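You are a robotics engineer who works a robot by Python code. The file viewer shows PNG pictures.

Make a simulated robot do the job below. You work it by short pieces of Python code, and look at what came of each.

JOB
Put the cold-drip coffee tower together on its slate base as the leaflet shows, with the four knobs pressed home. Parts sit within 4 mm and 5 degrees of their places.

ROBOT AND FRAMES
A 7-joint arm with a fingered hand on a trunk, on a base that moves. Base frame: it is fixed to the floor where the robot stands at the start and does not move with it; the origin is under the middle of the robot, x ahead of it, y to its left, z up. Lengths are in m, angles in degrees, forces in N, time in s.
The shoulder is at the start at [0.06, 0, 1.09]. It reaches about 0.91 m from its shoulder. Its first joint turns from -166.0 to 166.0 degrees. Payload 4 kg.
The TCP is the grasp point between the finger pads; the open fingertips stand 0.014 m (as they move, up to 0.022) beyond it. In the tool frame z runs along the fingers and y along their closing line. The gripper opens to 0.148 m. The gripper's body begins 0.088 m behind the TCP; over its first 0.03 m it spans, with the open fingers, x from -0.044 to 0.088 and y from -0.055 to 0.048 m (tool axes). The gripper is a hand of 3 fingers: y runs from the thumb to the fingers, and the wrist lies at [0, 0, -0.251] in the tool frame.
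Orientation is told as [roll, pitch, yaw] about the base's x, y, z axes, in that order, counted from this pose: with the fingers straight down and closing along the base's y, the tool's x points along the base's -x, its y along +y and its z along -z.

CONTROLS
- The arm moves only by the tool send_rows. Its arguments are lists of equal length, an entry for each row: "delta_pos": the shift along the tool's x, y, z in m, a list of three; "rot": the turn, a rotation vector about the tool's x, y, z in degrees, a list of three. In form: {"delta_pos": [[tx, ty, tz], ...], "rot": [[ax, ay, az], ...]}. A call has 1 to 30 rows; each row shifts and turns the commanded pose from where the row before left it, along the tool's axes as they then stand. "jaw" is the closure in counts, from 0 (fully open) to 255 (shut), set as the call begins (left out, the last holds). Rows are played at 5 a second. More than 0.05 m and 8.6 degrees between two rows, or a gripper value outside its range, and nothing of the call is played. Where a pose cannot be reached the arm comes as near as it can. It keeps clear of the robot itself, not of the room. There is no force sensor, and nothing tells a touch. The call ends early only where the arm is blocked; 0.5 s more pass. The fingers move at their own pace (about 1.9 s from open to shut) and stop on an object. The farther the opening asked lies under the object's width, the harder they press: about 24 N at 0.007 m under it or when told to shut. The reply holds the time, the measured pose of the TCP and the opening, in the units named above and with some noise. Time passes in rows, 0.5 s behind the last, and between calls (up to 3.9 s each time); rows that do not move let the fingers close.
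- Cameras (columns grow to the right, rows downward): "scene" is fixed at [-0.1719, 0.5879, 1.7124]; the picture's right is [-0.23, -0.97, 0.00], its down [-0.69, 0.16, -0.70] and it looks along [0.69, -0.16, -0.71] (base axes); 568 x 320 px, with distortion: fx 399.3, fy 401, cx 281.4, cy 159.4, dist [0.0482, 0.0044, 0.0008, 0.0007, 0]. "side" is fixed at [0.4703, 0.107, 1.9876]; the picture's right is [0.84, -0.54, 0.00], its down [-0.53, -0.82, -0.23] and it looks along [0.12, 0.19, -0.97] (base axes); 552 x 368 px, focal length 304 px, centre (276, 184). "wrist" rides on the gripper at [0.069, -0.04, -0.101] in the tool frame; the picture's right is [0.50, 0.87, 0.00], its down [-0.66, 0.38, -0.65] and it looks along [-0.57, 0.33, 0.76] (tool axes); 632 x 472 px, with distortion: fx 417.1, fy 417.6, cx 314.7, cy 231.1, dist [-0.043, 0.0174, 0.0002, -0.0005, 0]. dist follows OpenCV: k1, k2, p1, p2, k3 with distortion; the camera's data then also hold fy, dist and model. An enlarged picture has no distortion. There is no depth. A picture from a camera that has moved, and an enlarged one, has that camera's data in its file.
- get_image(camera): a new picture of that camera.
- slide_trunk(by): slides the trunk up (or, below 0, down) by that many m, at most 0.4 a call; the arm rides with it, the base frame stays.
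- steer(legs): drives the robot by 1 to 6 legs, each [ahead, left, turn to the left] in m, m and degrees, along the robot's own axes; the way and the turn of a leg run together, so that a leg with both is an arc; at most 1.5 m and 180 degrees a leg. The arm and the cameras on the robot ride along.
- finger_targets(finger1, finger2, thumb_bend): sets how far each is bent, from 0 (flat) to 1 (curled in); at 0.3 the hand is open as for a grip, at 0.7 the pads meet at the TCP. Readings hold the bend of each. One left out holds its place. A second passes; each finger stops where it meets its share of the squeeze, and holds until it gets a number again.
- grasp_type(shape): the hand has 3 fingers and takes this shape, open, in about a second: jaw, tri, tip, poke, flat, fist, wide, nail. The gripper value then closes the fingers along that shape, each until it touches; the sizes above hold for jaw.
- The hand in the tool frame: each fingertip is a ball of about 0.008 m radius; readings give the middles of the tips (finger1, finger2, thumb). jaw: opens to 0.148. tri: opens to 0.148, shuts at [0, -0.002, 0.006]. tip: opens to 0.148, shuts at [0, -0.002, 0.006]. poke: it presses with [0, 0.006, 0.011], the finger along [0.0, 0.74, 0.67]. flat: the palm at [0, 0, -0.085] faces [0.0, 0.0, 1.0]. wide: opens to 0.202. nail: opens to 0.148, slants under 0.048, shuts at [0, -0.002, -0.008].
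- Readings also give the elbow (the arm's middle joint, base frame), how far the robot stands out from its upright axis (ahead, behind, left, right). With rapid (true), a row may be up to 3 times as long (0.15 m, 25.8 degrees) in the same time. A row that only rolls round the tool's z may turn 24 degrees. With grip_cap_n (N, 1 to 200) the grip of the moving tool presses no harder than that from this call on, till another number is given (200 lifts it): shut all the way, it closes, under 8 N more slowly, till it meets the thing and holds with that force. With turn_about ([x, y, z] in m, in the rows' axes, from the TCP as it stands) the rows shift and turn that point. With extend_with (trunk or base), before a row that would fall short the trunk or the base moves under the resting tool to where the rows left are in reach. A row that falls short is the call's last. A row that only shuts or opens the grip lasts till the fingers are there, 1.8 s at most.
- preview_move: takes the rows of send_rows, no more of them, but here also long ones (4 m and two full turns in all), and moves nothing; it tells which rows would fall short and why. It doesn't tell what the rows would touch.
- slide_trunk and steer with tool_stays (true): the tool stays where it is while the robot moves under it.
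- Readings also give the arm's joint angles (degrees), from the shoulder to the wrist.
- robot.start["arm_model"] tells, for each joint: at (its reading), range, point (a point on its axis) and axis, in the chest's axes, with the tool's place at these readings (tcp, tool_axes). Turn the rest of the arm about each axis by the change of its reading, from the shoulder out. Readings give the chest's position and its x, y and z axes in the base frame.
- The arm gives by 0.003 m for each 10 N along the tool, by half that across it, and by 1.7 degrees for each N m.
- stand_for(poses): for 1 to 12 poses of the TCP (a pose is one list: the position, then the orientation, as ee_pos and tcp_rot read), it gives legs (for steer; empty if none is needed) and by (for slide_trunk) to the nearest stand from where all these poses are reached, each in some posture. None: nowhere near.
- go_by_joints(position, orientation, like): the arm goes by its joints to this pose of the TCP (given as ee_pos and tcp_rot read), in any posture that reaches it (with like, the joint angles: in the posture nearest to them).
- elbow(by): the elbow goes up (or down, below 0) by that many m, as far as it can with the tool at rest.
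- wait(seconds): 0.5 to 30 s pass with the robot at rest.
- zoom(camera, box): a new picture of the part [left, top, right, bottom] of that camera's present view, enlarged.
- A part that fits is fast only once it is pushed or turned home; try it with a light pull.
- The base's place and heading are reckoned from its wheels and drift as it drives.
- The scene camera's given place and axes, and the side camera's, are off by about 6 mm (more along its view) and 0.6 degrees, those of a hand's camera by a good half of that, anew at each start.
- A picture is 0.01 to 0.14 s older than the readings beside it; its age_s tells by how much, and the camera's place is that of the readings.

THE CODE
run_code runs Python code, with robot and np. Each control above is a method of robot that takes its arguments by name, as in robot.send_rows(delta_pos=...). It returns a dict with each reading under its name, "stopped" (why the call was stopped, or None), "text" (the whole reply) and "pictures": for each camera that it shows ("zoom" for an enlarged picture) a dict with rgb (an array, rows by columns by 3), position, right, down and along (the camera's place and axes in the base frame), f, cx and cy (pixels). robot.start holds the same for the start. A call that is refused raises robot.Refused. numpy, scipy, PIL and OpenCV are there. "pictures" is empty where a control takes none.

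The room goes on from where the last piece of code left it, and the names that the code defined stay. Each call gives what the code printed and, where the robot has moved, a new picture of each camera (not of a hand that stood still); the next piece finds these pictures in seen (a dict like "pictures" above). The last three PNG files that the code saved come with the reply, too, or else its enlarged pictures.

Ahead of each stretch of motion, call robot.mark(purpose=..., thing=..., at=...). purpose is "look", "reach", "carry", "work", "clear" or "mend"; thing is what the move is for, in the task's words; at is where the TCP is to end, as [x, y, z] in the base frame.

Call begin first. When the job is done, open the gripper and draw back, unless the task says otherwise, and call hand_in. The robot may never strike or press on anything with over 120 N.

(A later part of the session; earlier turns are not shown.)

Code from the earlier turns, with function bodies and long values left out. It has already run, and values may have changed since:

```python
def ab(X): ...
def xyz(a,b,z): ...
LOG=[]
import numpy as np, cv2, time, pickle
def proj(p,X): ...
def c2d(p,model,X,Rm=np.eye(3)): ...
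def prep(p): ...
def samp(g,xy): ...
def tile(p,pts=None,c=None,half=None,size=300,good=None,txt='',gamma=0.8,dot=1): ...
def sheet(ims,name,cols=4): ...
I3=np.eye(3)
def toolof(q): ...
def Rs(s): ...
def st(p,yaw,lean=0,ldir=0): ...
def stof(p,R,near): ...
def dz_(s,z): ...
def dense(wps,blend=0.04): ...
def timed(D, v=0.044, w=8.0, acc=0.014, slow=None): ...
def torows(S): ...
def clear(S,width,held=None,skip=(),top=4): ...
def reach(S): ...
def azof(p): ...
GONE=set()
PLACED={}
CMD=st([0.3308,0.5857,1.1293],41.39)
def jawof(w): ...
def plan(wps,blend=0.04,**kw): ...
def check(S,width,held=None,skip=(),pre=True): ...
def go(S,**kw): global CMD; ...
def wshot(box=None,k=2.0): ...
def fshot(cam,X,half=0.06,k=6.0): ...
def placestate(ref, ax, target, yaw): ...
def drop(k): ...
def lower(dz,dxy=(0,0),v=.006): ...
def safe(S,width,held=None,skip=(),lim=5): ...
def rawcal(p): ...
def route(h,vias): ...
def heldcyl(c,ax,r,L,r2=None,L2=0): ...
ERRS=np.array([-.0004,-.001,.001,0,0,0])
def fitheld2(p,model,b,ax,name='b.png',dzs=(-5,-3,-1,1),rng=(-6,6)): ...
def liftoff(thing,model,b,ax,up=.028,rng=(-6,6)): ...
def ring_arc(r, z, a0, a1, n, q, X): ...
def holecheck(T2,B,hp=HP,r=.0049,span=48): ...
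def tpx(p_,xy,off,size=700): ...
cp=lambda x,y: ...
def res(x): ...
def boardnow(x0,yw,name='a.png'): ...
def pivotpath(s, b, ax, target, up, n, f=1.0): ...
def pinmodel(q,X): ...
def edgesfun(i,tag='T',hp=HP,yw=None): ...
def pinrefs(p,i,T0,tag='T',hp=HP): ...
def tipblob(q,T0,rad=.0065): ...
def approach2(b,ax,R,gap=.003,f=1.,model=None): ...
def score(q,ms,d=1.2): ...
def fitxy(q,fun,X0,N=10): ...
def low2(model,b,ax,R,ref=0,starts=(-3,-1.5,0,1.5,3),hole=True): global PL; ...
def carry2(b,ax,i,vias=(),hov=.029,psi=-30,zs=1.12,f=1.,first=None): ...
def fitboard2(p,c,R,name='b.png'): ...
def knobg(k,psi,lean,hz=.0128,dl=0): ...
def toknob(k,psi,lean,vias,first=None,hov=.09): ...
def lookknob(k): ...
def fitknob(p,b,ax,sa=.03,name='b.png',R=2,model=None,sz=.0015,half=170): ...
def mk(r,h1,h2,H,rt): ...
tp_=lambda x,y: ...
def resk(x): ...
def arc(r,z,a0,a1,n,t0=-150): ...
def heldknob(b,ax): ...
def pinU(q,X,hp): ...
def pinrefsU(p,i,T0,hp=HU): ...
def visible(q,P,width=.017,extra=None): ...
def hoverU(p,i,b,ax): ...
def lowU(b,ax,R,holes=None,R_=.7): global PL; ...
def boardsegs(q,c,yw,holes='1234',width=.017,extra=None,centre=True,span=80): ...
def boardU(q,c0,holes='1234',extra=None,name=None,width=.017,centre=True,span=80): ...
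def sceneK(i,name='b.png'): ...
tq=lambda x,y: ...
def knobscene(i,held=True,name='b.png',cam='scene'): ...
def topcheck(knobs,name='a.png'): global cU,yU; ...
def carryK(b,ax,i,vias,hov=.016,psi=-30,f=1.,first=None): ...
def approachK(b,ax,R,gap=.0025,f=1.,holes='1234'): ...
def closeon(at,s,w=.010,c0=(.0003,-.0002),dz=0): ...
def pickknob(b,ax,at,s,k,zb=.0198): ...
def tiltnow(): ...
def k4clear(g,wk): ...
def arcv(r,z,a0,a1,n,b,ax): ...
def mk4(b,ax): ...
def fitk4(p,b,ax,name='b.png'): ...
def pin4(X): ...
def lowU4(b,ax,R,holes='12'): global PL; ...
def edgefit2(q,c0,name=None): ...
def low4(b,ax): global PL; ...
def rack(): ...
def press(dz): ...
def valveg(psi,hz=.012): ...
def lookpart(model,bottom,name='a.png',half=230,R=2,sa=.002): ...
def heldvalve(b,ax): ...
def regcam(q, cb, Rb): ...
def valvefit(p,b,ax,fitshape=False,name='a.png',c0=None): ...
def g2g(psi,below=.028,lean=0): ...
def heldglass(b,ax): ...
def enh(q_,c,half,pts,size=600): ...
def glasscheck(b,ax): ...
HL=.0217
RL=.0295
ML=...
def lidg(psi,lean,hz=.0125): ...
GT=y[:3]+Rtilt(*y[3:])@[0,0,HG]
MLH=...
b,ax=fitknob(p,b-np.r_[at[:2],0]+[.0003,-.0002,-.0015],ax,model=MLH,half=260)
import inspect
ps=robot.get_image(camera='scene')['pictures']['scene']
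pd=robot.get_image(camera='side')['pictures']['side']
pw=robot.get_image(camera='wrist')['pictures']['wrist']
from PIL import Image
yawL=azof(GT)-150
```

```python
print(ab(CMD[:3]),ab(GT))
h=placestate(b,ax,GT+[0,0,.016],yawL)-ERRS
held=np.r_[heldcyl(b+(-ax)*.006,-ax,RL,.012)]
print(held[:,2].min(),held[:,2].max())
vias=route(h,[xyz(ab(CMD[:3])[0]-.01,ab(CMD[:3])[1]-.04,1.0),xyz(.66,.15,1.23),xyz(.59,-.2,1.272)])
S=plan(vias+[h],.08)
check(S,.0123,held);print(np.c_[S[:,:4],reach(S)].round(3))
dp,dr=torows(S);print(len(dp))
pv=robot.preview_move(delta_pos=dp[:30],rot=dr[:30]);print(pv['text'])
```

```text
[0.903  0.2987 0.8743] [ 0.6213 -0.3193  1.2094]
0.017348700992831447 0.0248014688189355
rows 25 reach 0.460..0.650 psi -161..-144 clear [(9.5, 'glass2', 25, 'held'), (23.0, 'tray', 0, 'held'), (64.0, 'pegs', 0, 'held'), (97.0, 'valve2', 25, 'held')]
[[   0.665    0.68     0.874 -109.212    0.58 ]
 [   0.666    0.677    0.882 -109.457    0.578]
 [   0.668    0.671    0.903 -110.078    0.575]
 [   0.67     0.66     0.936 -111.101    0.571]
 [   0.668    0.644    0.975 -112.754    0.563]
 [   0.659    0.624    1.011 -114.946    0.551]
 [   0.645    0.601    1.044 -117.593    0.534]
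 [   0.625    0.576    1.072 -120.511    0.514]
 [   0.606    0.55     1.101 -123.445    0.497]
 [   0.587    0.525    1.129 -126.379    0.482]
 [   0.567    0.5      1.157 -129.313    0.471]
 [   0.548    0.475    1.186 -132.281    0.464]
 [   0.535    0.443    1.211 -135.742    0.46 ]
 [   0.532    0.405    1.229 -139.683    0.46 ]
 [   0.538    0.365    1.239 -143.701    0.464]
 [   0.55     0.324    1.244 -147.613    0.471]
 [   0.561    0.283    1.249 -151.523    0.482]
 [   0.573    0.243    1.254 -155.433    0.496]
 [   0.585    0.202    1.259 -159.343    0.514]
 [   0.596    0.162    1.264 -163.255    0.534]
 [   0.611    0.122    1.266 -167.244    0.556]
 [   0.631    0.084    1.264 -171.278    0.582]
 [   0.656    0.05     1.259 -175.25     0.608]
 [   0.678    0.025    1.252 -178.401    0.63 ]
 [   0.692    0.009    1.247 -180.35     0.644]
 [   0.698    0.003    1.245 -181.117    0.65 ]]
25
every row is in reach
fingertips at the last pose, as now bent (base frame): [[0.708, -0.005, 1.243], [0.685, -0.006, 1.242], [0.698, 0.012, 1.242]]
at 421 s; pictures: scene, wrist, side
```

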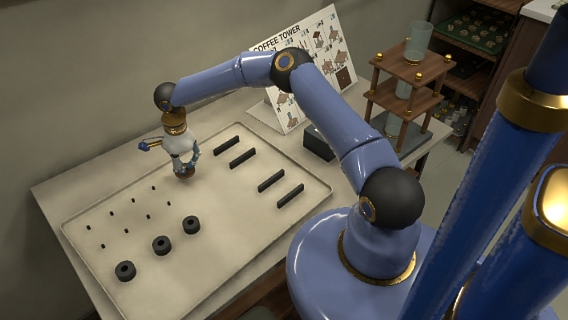

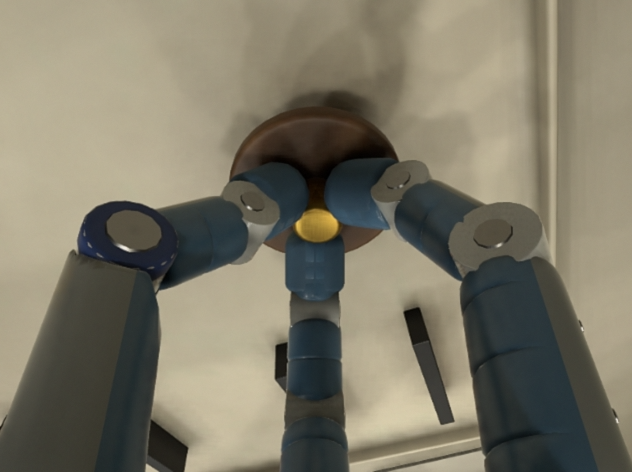

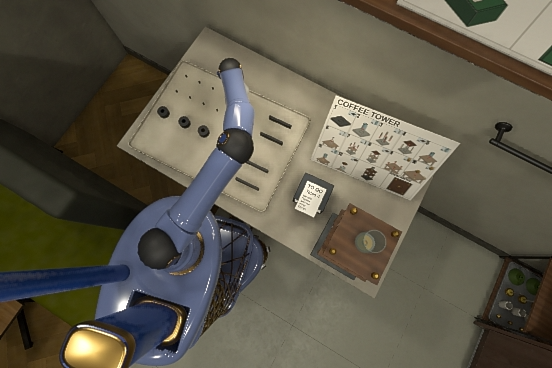

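```python
robot.mark(purpose='carry',thing='lid',at=(h[:3]-[0,0,.016]).tolist())
safe(S,.0123,held)
r=go(S)
print(r['elbow'])
```

```text
rows 25 reach 0.650 clear [(9.5, 'glass2'), (23.0, 'tray'), (64.0, 'pegs')]
t 426.3 read-cmd [ 0.3 -0.5  2.6] [-0.1 -0.   0.4] w 0.0121 q [-88, -51, -106, 33, -54, 111, 76]
[0.4207, 0.1067, 1.3531]
at 426 s; pictures: scene, wrist, side
```

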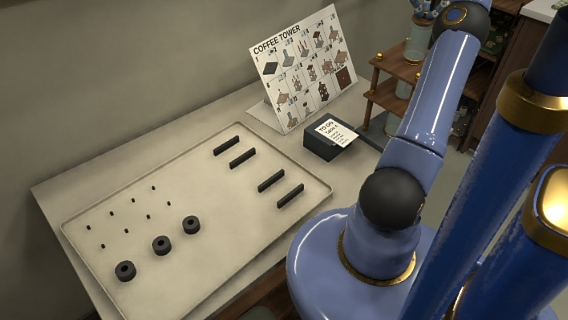

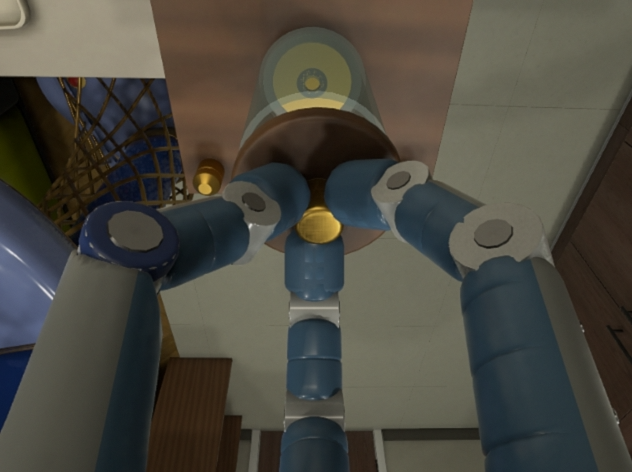

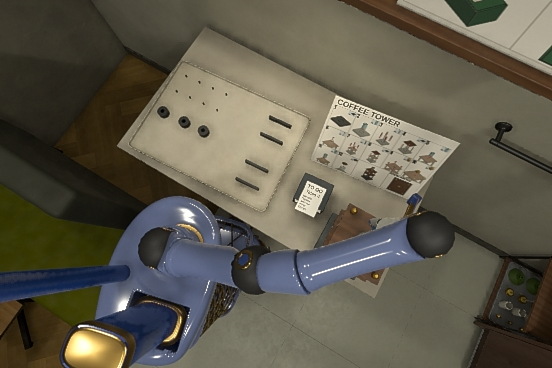

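```python
p=wshot();b,ax=fitknob(p,b,ax,model=MLH,half=260,name='k.png');q=rawcal(p);s=stof(*toolof(q),CMD[3]);B=s[:3]+Rs(s)@b;aw=Rs(s)@ax
print('B',B,'B-GT',((B-GT)*1e3).round(1),np.degrees(aw[:2]))
ps=fshot('scene',GT+[0,0,.005],.07);prep(ps)
i1=tile(ps,np.zeros((0,2)),c=proj(ps,GT+[0,0,.003]),half=ps['f']/1.2*.06,size=700,gamma=.6)
i2=tile(q,np.zeros((0,2)),c=proj(q,GT+[0,0,-.01]),half=260,size=700,gamma=.6)
sheet([i1,i2],'a.png')
```

```text
in hand [ 0.89  0.85 20.81] axis [ 0.017  -0.0056 -0.9998] fit 0.5 0.28 sd [0.23 0.17 0.39]
B [0.7008 0.0007 1.2253] B-GT [ 2.3 -0.5 15.9] [-0.3939  0.6995]
at 426 s; pictures: k.png, a.png
```

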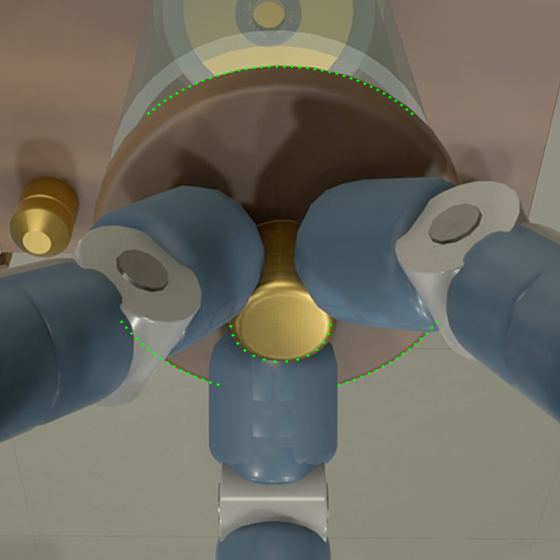

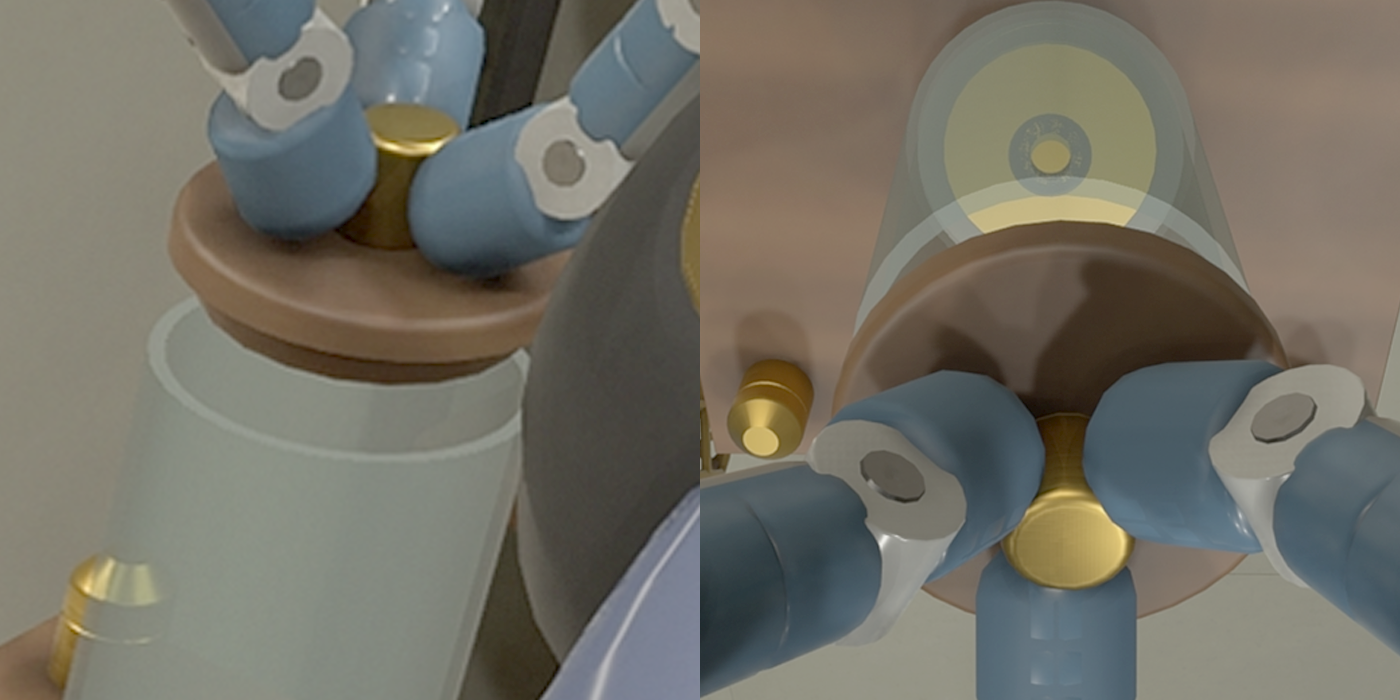

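```python
def lidrim(q,ps,B,aw,name='a.png',RP=None):
    # each camera alone: rim centre (at the known height), then the lid; the two rays give the offset
    fw=lambda X:[(ring_arc(.0288,0,-62,62,40,q,GT)+ring_arc(.0262,0,-48,48,30,q,GT),X,I3)]
    Gw,fr,rms=fitxy(q,fw,GT.copy(),8);print('rim wrist',((Gw-GT)*1e3).round(2),round(fr,2),round(rms,2))
    fs=lambda X:[(ring_arc(.0288,0,-110,45,50,ps,GT)+ring_arc(.0262,0,-100,45,44,ps,GT),X,I3)]
    Gs,fr,rms=fitxy(ps,fs,GT.copy(),5);print('rim scene',((Gs-GT)*1e3).round(2),round(fr,2),round(rms,2))
    fl=lambda X:[(ring_arc(.0293,0.0002,-92,45,50,ps,GT)+[('ring',.0071,.0217,'back',14)],X,I3)]
    Ls,fr,rms=fitxy(ps,fl,B+Gs-Gw,8);print('lid scene',((Ls-Gs)*1e3).round(2),round(fr,2),round(rms,2))
    dw=B-Gw;ds=Ls-Gs;print('wrist: lid-rim',(dw*1e3).round(2))
    A=[];y=[]
    for d,c,X in((dw,q,B),(ds,ps,Ls)):
        v=X-c['position'];v=v/np.linalg.norm(v);P=np.eye(3)-np.outer(v,v);A.append(P);y.append(P@d)
    d=np.linalg.lstsq(np.concatenate(A),np.concatenate(y),rcond=None)[0];print('both: lid-rim',(d*1e3).round(2),'res',((np.concatenate(A)@d-np.concatenate(y))*1e3).round(2))
    i1=tile(ps,np.r_[c2d(ps,*fs(Gs)[0])[0],c2d(ps,*fl(Ls)[0])[0]],c=proj(ps,GT+[0,0,.008]),half=ps['f']/1.2*.05,size=700,gamma=.6)
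    i2=tile(q,c2d(q,*fw(Gw)[0])[0],c=proj(q,GT),half=230,size=700,gamma=.6);sheet([i1,i2],name)
    return d,Gw,Gs,Ls
d,Gw,Gs,Ls=lidrim(q,ps,B,aw)
```

```text
rim wrist [ 1.37 -0.3  -0.  ] 0.81 0.38
rim scene [-0.1   0.32  0.  ] 1.0 0.18
lid scene [ 0.04 -0.54 15.93] 0.72 0.31
wrist: lid-rim [ 0.9  -0.2  15.93]
both: lid-rim [ 0.54 -0.59 15.57] res [-0.08 -0.23  0.12  0.08  0.23 -0.12]
at 426 s; pictures: a.png
```

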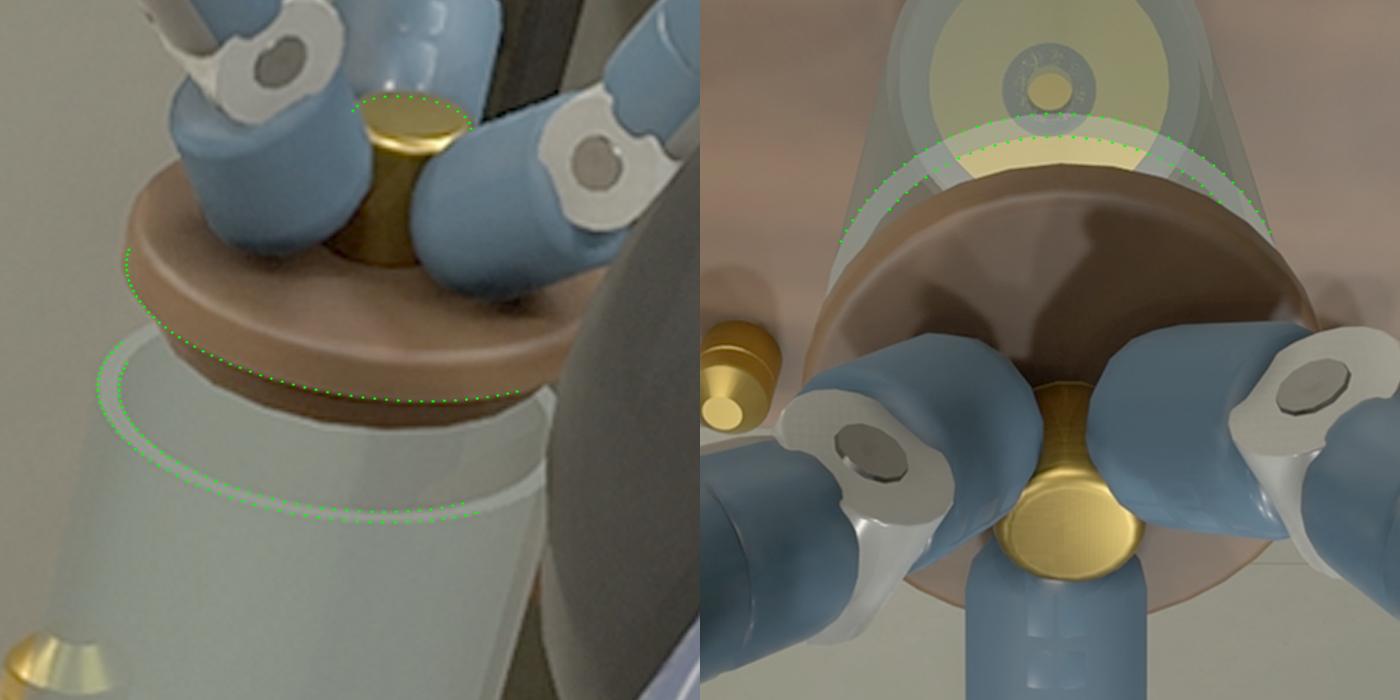

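```python
res=[]
for rp in np.arange(.020,.0271,.0005):
    for zp in np.arange(.003,.0101,.00025):
        m=ring_arc(rp,-zp,-62,35,40,ps,GT);res.append((score(ps,[(m,Ls,I3)],1.5),rp,zp))
res.sort(reverse=True);print(np.round(res[:10],4))
_,rp,zp=res[0]
sheet([tile(ps,c2d(ps,ring_arc(rp,-zp,-90,45,40,ps,GT),Ls,I3)[0],c=proj(ps,GT+[0,0,.012]),half=ps['f']/1.2*.036,size=900,gamma=.6)],'a.png')
```

```text
[[1.     0.0265 0.004 ]
 [1.     0.026  0.0048]
 [1.     0.026  0.0045]
 [1.     0.026  0.0043]
 [1.     0.0255 0.0055]
 [1.     0.0255 0.0053]
 [1.     0.0255 0.005 ]
 [1.     0.0255 0.0048]
 [1.     0.0255 0.0045]
 [1.     0.025  0.0063]]
at 426 s; pictures: a.png
```

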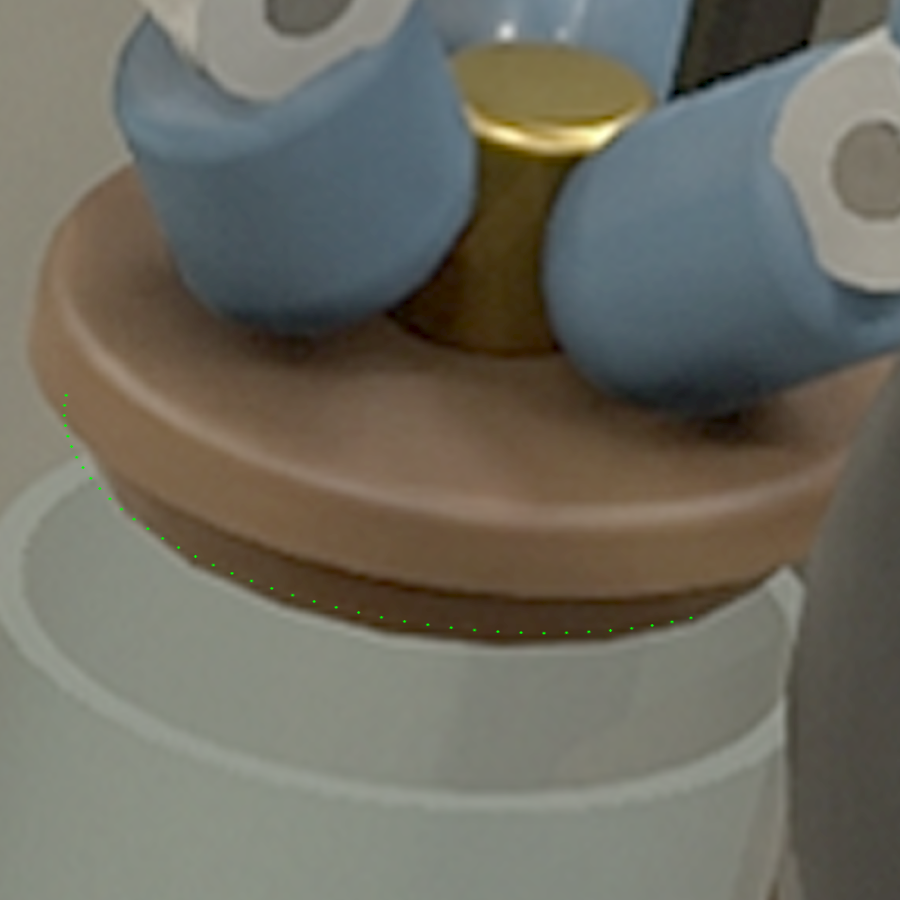

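```python
def sc2(q,m,X,d=1.):
    a,nn=c2d(q,m,X,I3)[:2];return np.linalg.norm(samp(q['_g'],a+nn*d)-samp(q['_g'],a-nn*d),axis=1).mean()
res=[]
for rp in np.arange(.020,.0271,.00025):
    for zp in np.arange(.003,.0121,.00025):
        res.append((sc2(ps,ring_arc(rp,-zp,-66,38,40,ps,GT),Ls),rp,zp))
res.sort(reverse=True);print(np.round(res[:6],5))
_,rp,zp=res[0]
sheet([tile(ps,c2d(ps,ring_arc(rp,-zp,-90,45,40,ps,GT),Ls,I3)[0],c=proj(ps,GT+[0,0,.012]),half=ps['f']/1.2*.036,size=900,gamma=.6)],'a.png')
```

```text
[[5.2072 0.0225 0.007 ]
 [5.1885 0.0227 0.0067]
 [5.1869 0.023  0.0067]
 [5.1847 0.0232 0.0065]
 [5.1844 0.022  0.0073]
 [5.1716 0.0215 0.0075]]
at 426 s; pictures: a.png
```

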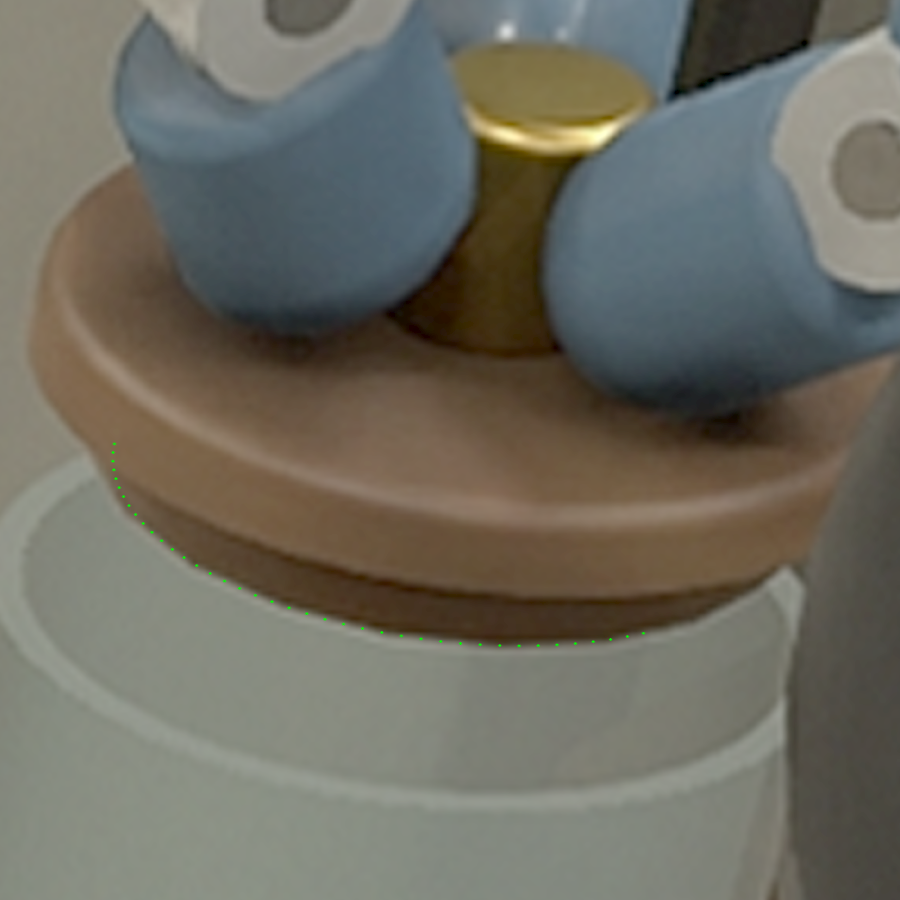

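```python
robot.mark(purpose='carry',thing='lid',at=(CMD[:3]+[-.0004,.0004,-.016]).tolist())
r=lower(.0122,(-.0004,.0004),v=.004)
p=wshot();b2,ax2=fitknob(p,b,ax,model=MLH,half=260,name='k.png');q=rawcal(p);s=stof(*toolof(q),CMD[3]);B=s[:3]+Rs(s)@b2;aw=Rs(s)@ax2
print('B-GT',((B-GT)*1e3).round(1),np.degrees(aw[:2]))
ps=fshot('scene',GT+[0,0,.005],.07);prep(ps)
fs=lambda X:[(ring_arc(.0288,0,-100,40,50,ps,GT),X,I3)]
Gs2,fr,rms=fitxy(ps,fs,Gs.copy(),3);print('rim scene',((Gs2-Gs)*1e3).round(2),round(fr,2),round(rms,2))
fl=lambda X:[(ring_arc(.0293,0.0002,-92,45,50,ps,GT)+[('ring',.0071,.0217,'back',14)],X,I3)]
Ls2,fr,rms=fitxy(ps,fl,Ls+[-.0004,.0004,-.0122],3);print('lid scene',((Ls2-Gs2)*1e3).round(2),round(fr,2),round(rms,2))
i1=tile(ps,np.r_[c2d(ps,*fs(Gs2)[0])[0],c2d(ps,*fl(Ls2)[0])[0]][::2],c=proj(ps,GT+[0,0,.004]),half=ps['f']/1.2*.045,size=800,gamma=.6)
sheet([i1],'a.png')
```

```text
t 427.5 read-cmd [ 0.1 -2.   2.5] [-0.1 -0.2  0.1] w 0.0123 q [-85, -51, -105, 39, -53, 108, 78]
in hand [ 1.17  0.83 20.64] axis [ 0.02    0.0036 -0.9998] fit 0.83 0.32 sd [0.14 0.1  0.22]
B-GT [ 0.4 -1.2  6.2] [-0.1281  0.4162]
rim scene [ 1.4  -2.64  0.  ] 0.54 0.32
lid scene [-1.82  1.74  3.73] 0.78 0.27
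at 427 s; pictures: scene, wrist, side, k.png, a.png
```

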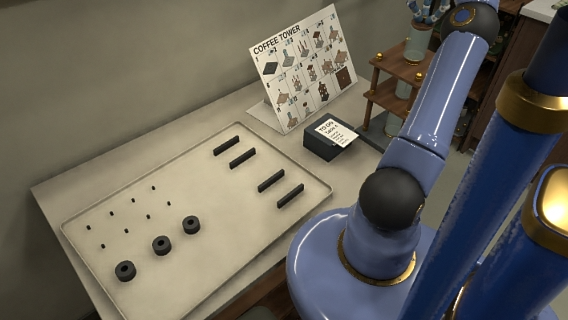

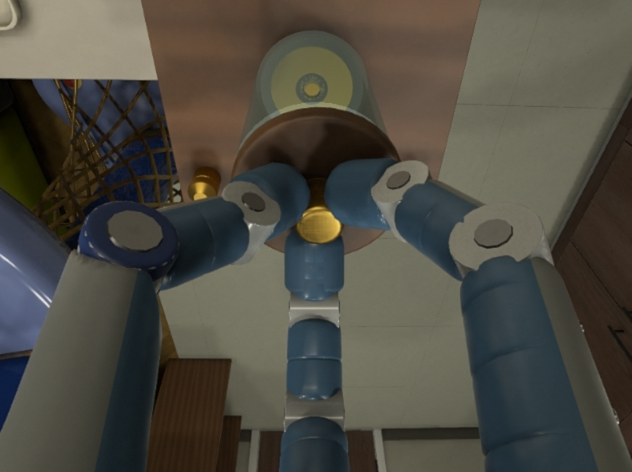

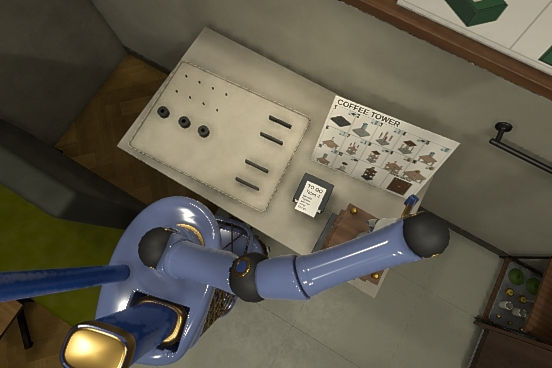

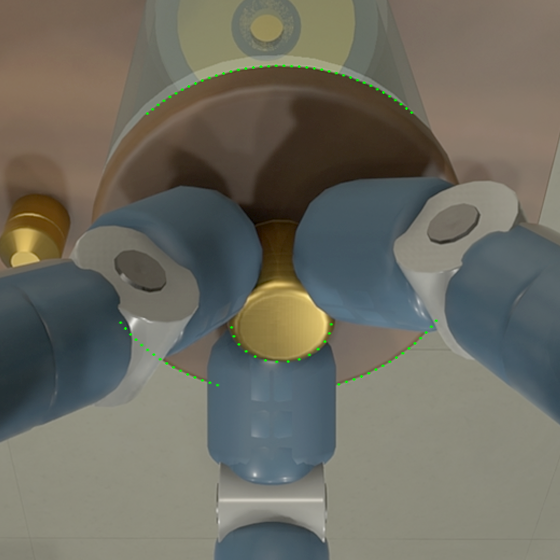

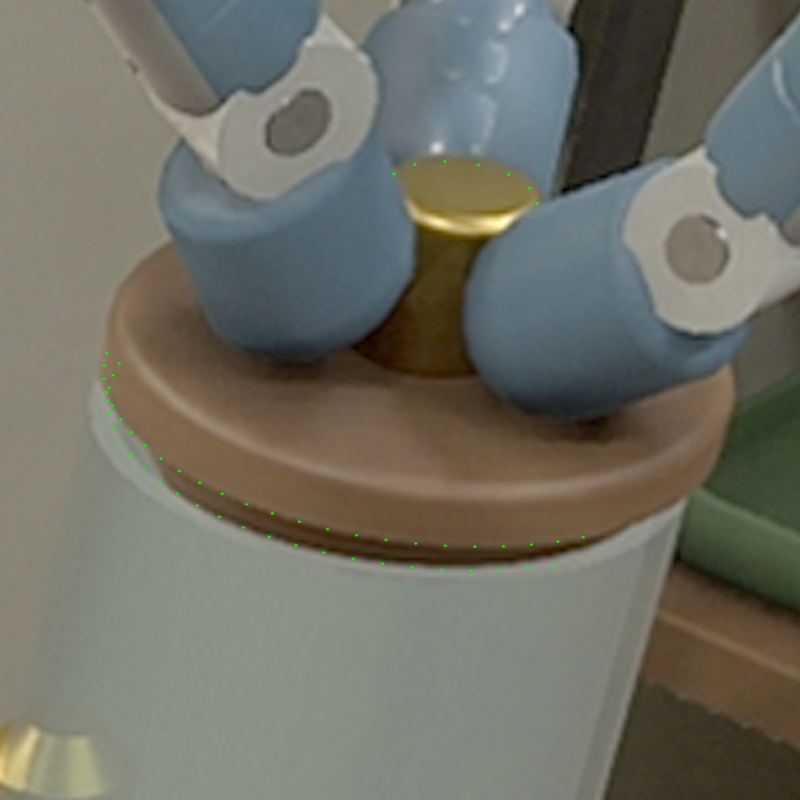

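```python
fs=lambda X:[(ring_arc(.0288,0,-95,50,50,ps,GT)+ring_arc(.0262,0,-70,20,30,ps,GT),X,I3)]
Gs2,fr,rms=fitxy(ps,fs,Gs.copy(),0);print('rim scene moved',((Gs2-Gs)*1e3).round(2),round(fr,2),round(rms,2))
fw=lambda X:[(ring_arc(.0288,0,-55,45,40,q,GT),X,I3)]
Gw2,fr,rms=fitxy(q,fw,B-np.array([0,-.0005,.0036]),0);print('wrist lid-rim',((B-Gw2)*1e3).round(2),round(fr,2),round(rms,2))
dw=B-Gw2;ds=Ls2-Gs2;A=[];y=[]
for d_,c,X in((dw,q,B),(ds,ps,Ls2)):
    v=X-c['position'];v=v/np.linalg.norm(v);P=np.eye(3)-np.outer(v,v);A.append(P);y.append(P@d_)
d=np.linalg.lstsq(np.concatenate(A),np.concatenate(y),rcond=None)[0];print('both',(d*1e3).round(2),(ds*1e3).round(2))
i1=tile(ps,np.r_[c2d(ps,*fs(Gs2)[0])[0],c2d(ps,*fl(Ls2)[0])[0]][::2],c=proj(ps,GT+[0,0,.004]),half=ps['f']/1.2*.045,size=700,gamma=.6)
i2=tile(q,c2d(q,*fw(Gw2)[0])[0],c=proj(q,Gw2),half=230,size=700,gamma=.6);sheet([i1,i2],'a.png')
```

```text
rim scene moved [ 0.05 -0.11  0.  ] 0.8 0.2
wrist lid-rim [ 0.05 -0.71  3.6 ] 0.88 0.26
both [-0.1  -0.89  3.47] [-0.48 -0.79  3.73]
at 427 s; pictures: a.png
```

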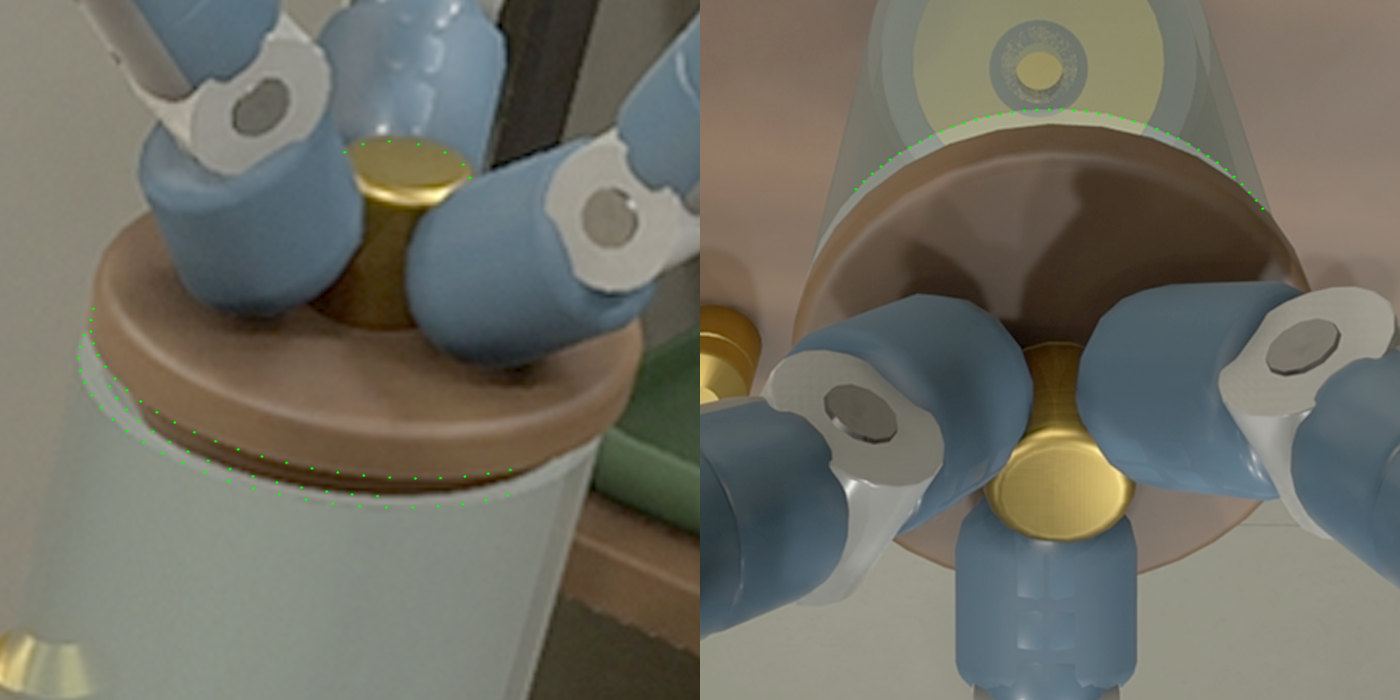

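```python
r=lower(.0041,(0.0001,.0005),v=.002)
p=wshot();b3,ax3=fitknob(p,b2,ax2,model=MLH,half=260,name=None);q=rawcal(p)
ps=fshot('scene',GT+[0,0,.005],.07);prep(ps)
fl=lambda X:[(ring_arc(.0293,0.0002,-92,60,50,ps,GT)+[('ring',.0071,.0217,'back',14)],X,I3)]
Ls3,fr,rms=fitxy(ps,fl,np.r_[Gs[:2],GT[2]],2);print('lid scene (z set to the rim)',((Ls3-Gs)*1e3).round(2),round(fr,2),round(rms,2))
i1=tile(ps,c2d(ps,*fl(Ls3)[0])[0][::3],c=proj(ps,GT+[0,0,.004]),half=ps['f']/1.2*.045,size=700,gamma=.6)
i2=tile(q,np.zeros((0,2)),c=proj(q,GT),half=230,size=700,gamma=.6);sheet([i1,i2],'a.png')
```

```text
t 428.2 read-cmd [-0.4 -2.6  4.5] [-0.1 -0.2  0.1] w 0.0123 q [-84, -51, -105, 41, -53, 107, 79]
in hand [ 1.33  1.38 21.19] axis [ 0.0164  0.0039 -0.9999] fit 0.51 0.53 sd [0.21 0.16 0.3 ]
lid scene (z set to the rim) [ 0.16 -1.1  -0.  ] 0.73 0.23
at 428 s; pictures: scene, wrist, side, a.png
```

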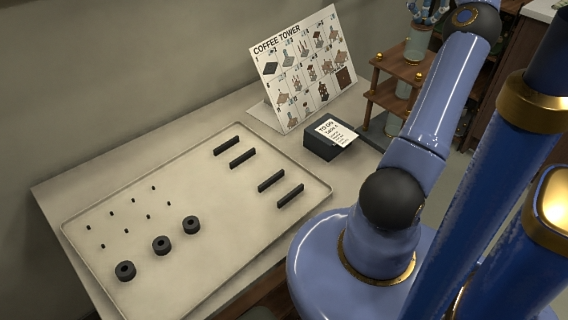

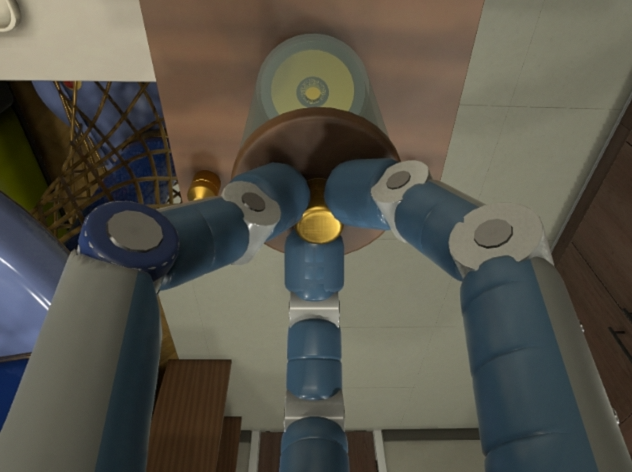

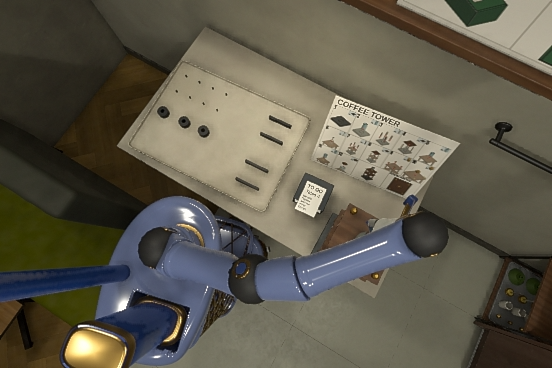

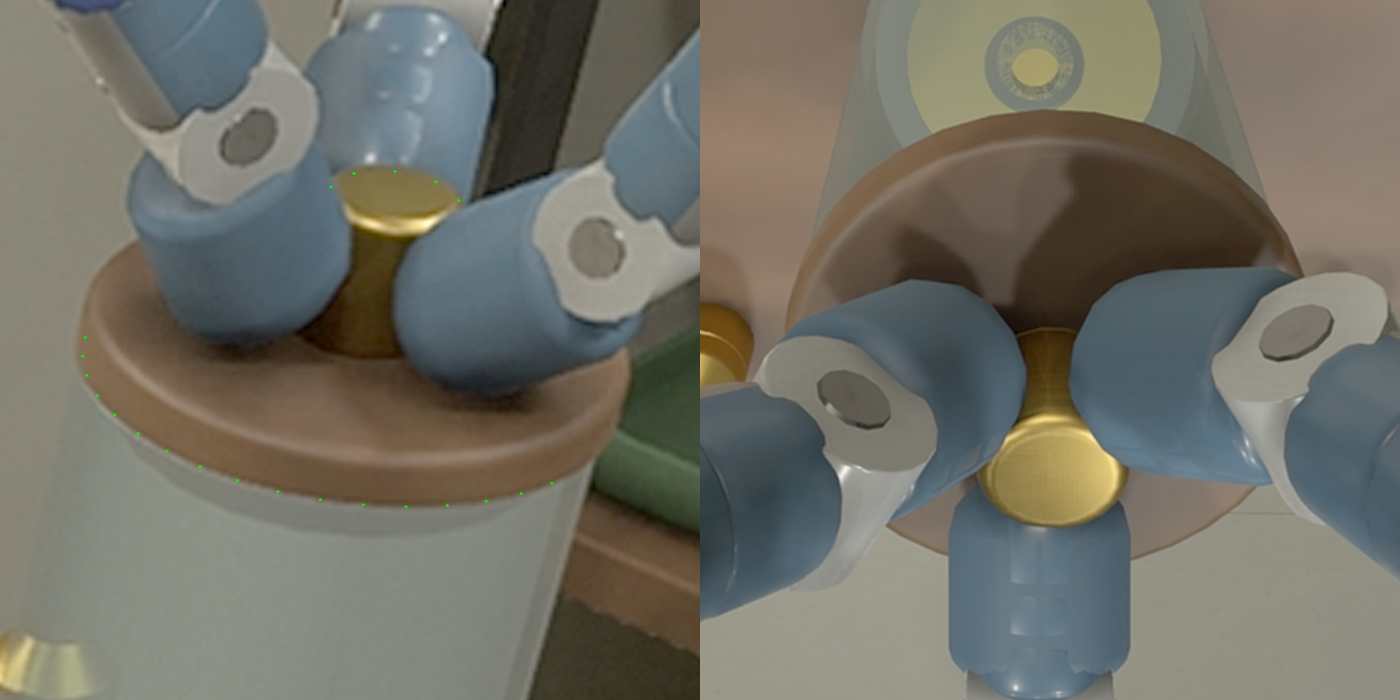

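```python
rows=sorted({(round(d['width'],3),round(max(t[2] for t in d['fingertips']),4)) for d in LOG if d.get('shape')=='jaw' and d['width']<.06})
print(rows)
for d in LOG[-7:]: print(d['time_s'],d['width'],d['fingertips'],d['cmd'].round(4))
print(CMD)
```

```text
[(0.011, 0.0049), (0.011, 0.006), (0.012, 0.0049), (0.012, 0.0051), (0.012, 0.0054), (0.013, 0.0053), (0.014, 0.0056), (0.014, 0.0062), (0.014, 0.0063), (0.015, 0.005), (0.015, 0.0052), (0.015, 0.0053), (0.015, 0.0054), (0.015, 0.0055), (0.015, 0.0056), (0.015, 0.0058), (0.015, 0.0072), (0.016, 0.004), (0.016, 0.0045), (0.016, 0.0048), (0.016, 0.0049), (0.016, 0.0051), (0.016, 0.0052), (0.016, 0.0053), (0.016, 0.0054), (0.016, 0.0059), (0.017, 0.004), (0.017, 0.0044), (0.017, 0.0045), (0.017, 0.0048), (0.017, 0.0049), (0.017, 0.005), (0.017, 0.0053), (0.017, 0.0054), (0.018, 0.0039), (0.018, 0.004), (0.018, 0.0041), (0.018, 0.0044), (0.018, 0.0045), (0.019, 0.0039), (0.019, 0.0043), (0.019, 0.0045), (0.02, 0.004), (0.02, 0.0044), (0.02, 0.0045), (0.02, 0.0061), (0.021, 0.0043), (0.025, 0.0025), (0.026, 0.0021), (0.026, 0.0026), (0.03, 0.0042), (0.035, 0.0063), (0.036, 0.0063), (0.036, 0.0066), (0.037, 0.006), (0.037, 0.0061), (0.04, 0.0062), (0.043, 0.0041), (0.043, 0.0046), (0.044, 0.0063), (0.045, 0.0059), (0.045, 0.0061), (0.045, 0.0063), (0.045, 0.0066), (0.045, 0.0068), (0.046, 0.006), (0.046, 0.0061), (0.046, 0.0065), (0.047, 0.0055), (0.049, 0.005), (0.052, 0.0055), (0.052, 0.0059), (0.052, 0.0062), (0.055, 0.0054), (0.055, 0.0055)]
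413.2 0.0773 [[0.0394, 0.0236, 0.0055], [-0.0407, 0.0233, 0.0054], [0.0006, -0.0472, 0.0057]] [   0.6972    0.0015    1.2327 -181.142     0.2129    0.5812]
418.5 0.0358 [[0.0219, 0.0125, 0.0061], [-0.0229, 0.0132, 0.0063], [-0.0002, -0.0263, 0.0066]] [   0.6675    0.6784    0.8523 -109.212     2.2714    1.9598]
419.5 0.0112 [[0.0107, 0.006, 0.006], [-0.0117, 0.0066, 0.0057], [-0.0004, -0.0116, 0.0047]] [   0.6654    0.6796    0.8523 -109.212     2.2714    1.9598]
420.8 0.0123 [[0.011, 0.0064, 0.0051], [-0.0117, 0.0063, 0.0044], [0.0002, -0.011, 0.005]] [   0.6654    0.6796    0.8743 -109.212     2.2714    1.9598]
426.3 0.0121 [[0.011, 0.0064, 0.0051], [-0.0117, 0.0063, 0.0044], [0.0002, -0.011, 0.005]] [   0.6976    0.0028    1.2455 -181.1169    1.3937   -0.7578]
427.5 0.0123 [[0.011, 0.0064, 0.0051], [-0.0117, 0.0063, 0.0044], [0.0002, -0.011, 0.005]] [   0.6972    0.0032    1.2333 -181.1169    1.3937   -0.7578]
428.2 0.0123 [[0.011, 0.0064, 0.0051], [-0.0117, 0.0063, 0.0044], [0.0002, -0.011, 0.005]] [   0.6973    0.0037    1.2292 -181.1169    1.3937   -0.7578]
[   0.6973    0.0037    1.2292 -181.1169    1.3937   -0.7578]
at 428 s; pictures: none, as the robot has not moved
```

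```python
PLACED['lid']=[('c',GT.copy(),RL,GT[2],GT[2]+.006),('c',GT.copy(),.0075,GT[2],GT[2]+HL)]
a=dz_(CMD,.002)
top=st(CMD[:3]+[0,0,.030],CMD[3],3.5,azof(GT))
v1=st(np.array([.665,.07,1.272]),CMD[3]+6,3.,azof(GT))
E=np.array([.69,.53,1.19]);end=st(E,azof(E)-150,0,0)
S1=np.r_[[CMD],np.linspace(CMD,a,3)[1:],timed(dense([a,top,v1,end],.02))[1:]]
check(S1,.036);print(np.c_[S1,reach(S1)].round(3))
print(clear(np.concatenate([np.linspace(u,v,5)[:-1] for u,v in zip(S1[3:-1],S1[4:])]),.036,None,()))
dp,dr=torows(S1);print(robot.preview_move(delta_pos=dp[:30],rot=dr[:30])['text'])
```

```text
rows 18 reach 0.560..0.644 psi -151..-149 clear [(-1.9, 'lid', 0, 29), (4.7, 'glass2', 0, 29), (92.2, 'valve2', 0, 29), (100.5, 'K1', 0, 44)]
[[   0.697    0.004    1.229 -181.117    1.394   -0.758    0.641]
 [   0.697    0.004    1.23  -181.117    1.394   -0.758    0.642]
 [   0.697    0.004    1.231 -181.117    1.394   -0.758    0.642]
 [   0.697    0.004    1.24  -181.116    1.89    -1.083    0.644]
 [   0.693    0.012    1.259 -180.36     2.83    -1.702    0.644]
 [   0.678    0.043    1.267 -177.557    2.742   -1.655    0.625]
 [   0.666    0.084    1.269 -173.569    2.493   -1.505    0.605]
 [   0.668    0.126    1.262 -168.787    2.256   -1.362    0.59 ]
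 [   0.67     0.168    1.254 -163.998    2.019   -1.219    0.578]
 [   0.673    0.211    1.247 -159.21     1.783   -1.076    0.569]
 [   0.675    0.253    1.239 -154.422    1.546   -0.933    0.563]
 [   0.677    0.295    1.232 -149.633    1.31    -0.791    0.56 ]
 [   0.68     0.338    1.224 -144.845    1.073   -0.648    0.561]
 [   0.682    0.38     1.217 -140.056    0.837   -0.505    0.565]
 [   0.684    0.423    1.209 -135.268    0.6     -0.362    0.571]
 [   0.686    0.465    1.202 -130.482    0.364   -0.22     0.581]
 [   0.688    0.5      1.195 -126.535    0.169   -0.102    0.592]
 [   0.69     0.521    1.192 -124.08     0.048   -0.029    0.599]
 [   0.69     0.53     1.19  -123.115    0.       0.       0.602]]
[(7.7, 'lid', 0, 14), (15.2, 'glass2', 0, 29), (102.7, 'valve2', 0, 29), (109.7, 'K1', 0, 44)]
every row is in reach
fingertips at the last pose, as now bent (base frame): [[0.702, 0.534, 1.188], [0.691, 0.514, 1.188], [0.682, 0.534, 1.188]]
at 428 s; pictures: scene, wrist, side
```

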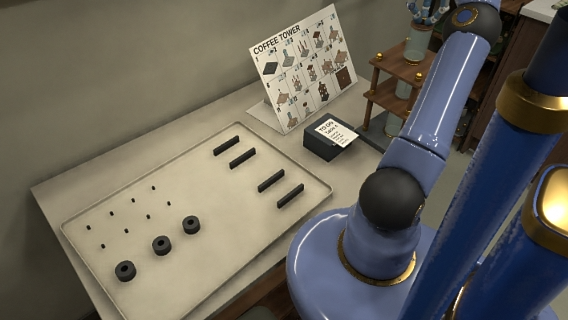

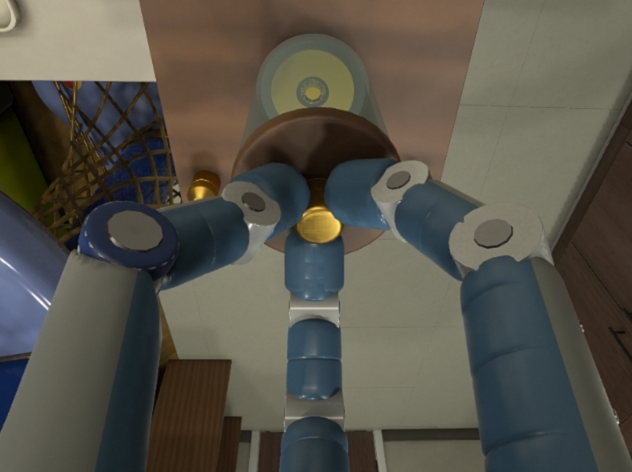

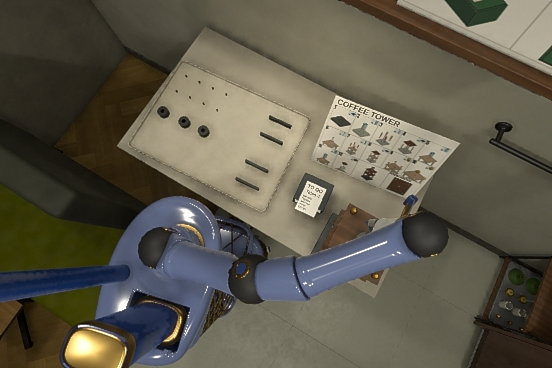

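```python
top=st(CMD[:3]+[0,0,.032],CMD[3],3.5,azof(GT))
S=np.r_[[CMD],np.linspace(CMD,a,3)[1:],timed(dense([a,top]))[1:]]
check(S,.036);assert reach(S).max()<.66
robot.mark(purpose='clear',thing='lid',at=top[:3].tolist())
r=go(S,jaw=jawof(.036),grip_cap_n=200)
ps=fshot('scene',GT+[0,0,.005],.07);prep(ps);p=wshot();q=rawcal(p)
fl=lambda X:[(ring_arc(.0293,0.0002,-92,60,50,ps,GT)+[('ring',.0071,.0217,'back',14)],X,I3)]
Ls4,fr,rms=fitxy(ps,fl,np.r_[Gs[:2],GT[2]],2);print('lid scene (z set to the rim)',((Ls4-Gs)*1e3).round(2),round(fr,2),round(rms,2))
i1=tile(ps,c2d(ps,*fl(Ls4)[0])[0][::3],c=proj(ps,GT+[0,0,.008]),half=ps['f']/1.2*.055,size=700,gamma=.6)
i2=tile(q,np.zeros((0,2)),c=proj(q,GT),half=260,size=700,gamma=.6);sheet([i1,i2],'a.png')
```

```text
rows 5 reach 0.641..0.651 psi -150..-150 clear [(-1.9, 'lid', 0, 29), (4.7, 'glass2', 0, 29), (92.2, 'valve2', 0, 29), (100.5, 'K1', 0, 44)]
t 429.6 read-cmd [ 0.1 -2.1  1.8] [-0.1 -0.   0.1] w 0.0354 q [-88, -50, -106, 33, -55, 110, 76]
lid scene (z set to the rim) [-1.1 -0.2 -0. ] 0.91 0.28
at 430 s; pictures: scene, wrist, side, a.png
```

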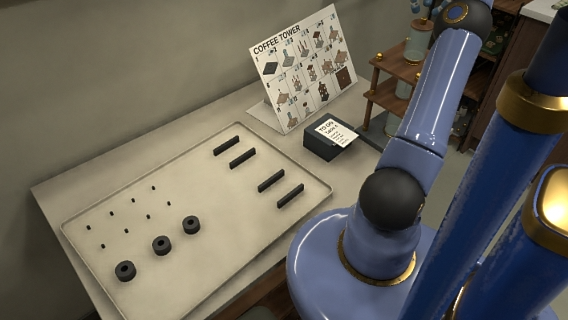

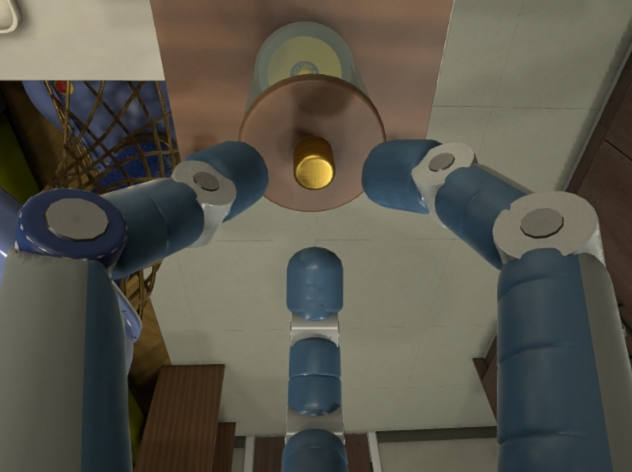

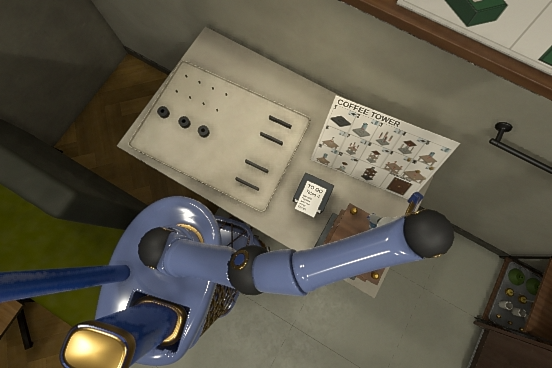

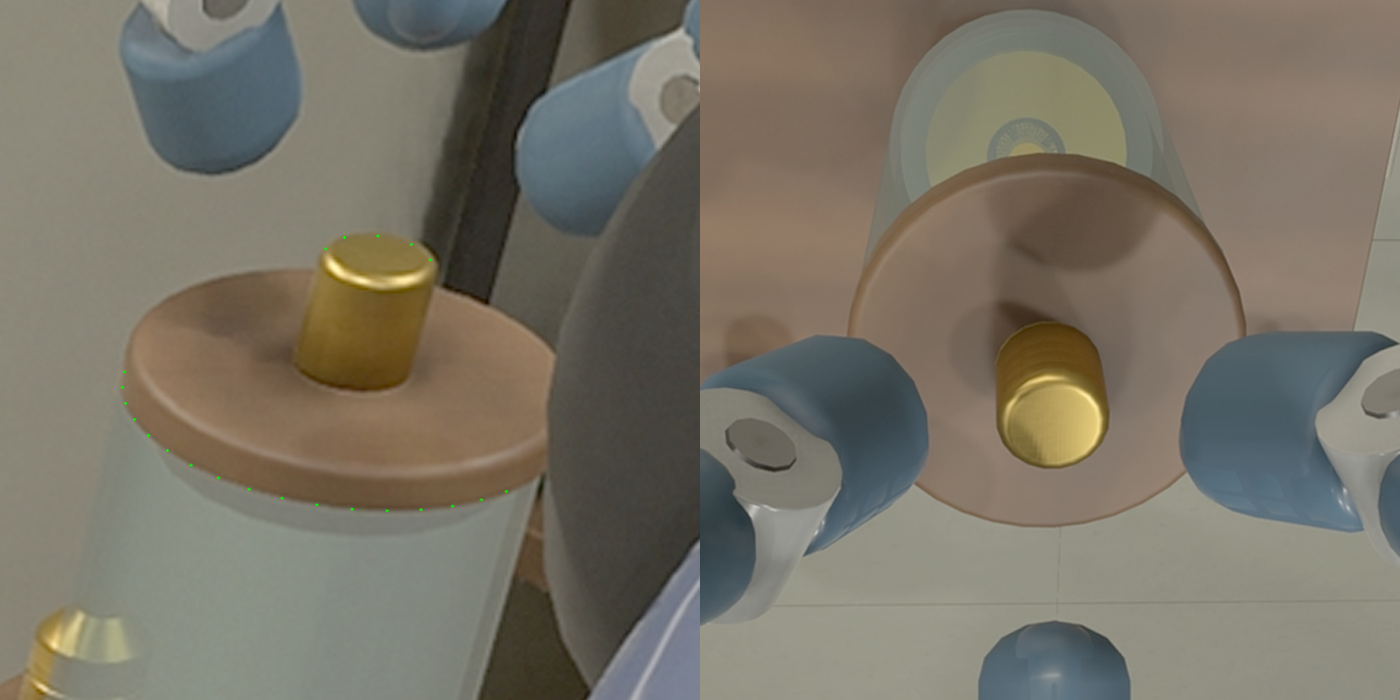

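```python
v1=st(np.array([.668,.08,1.272]),CMD[3]+8,3.,azof(GT))
S=plan([v1,end],.05)
safe(S,.036);safe(S,.09);safe(S,.148)
robot.mark(purpose='clear',thing='lid',at=end[:3].tolist())
r=go(S,jaw=0);print(r['elbow'])
```

```text
rows 16 reach 0.651 clear [(20.1, 'lid'), (36.2, 'glass2'), (123.7, 'valve2')]
rows 16 reach 0.651 clear [(32.9, 'lid'), (41.8, 'glass2'), (119.8, 'K1')]
rows 16 reach 0.651 clear [(48.1, 'lid'), (54.0, 'glass2'), (115.7, 'K1')]
t 433.3 read-cmd [ 2.  -2.8  4.5] [-0.1 -0.2  0.1] w 0.1472 q [-130, -50, -101, 61, -49, 100, 86]
[0.4805, 0.2919, 1.3658]
at 433 s; pictures: scene, wrist, side
```

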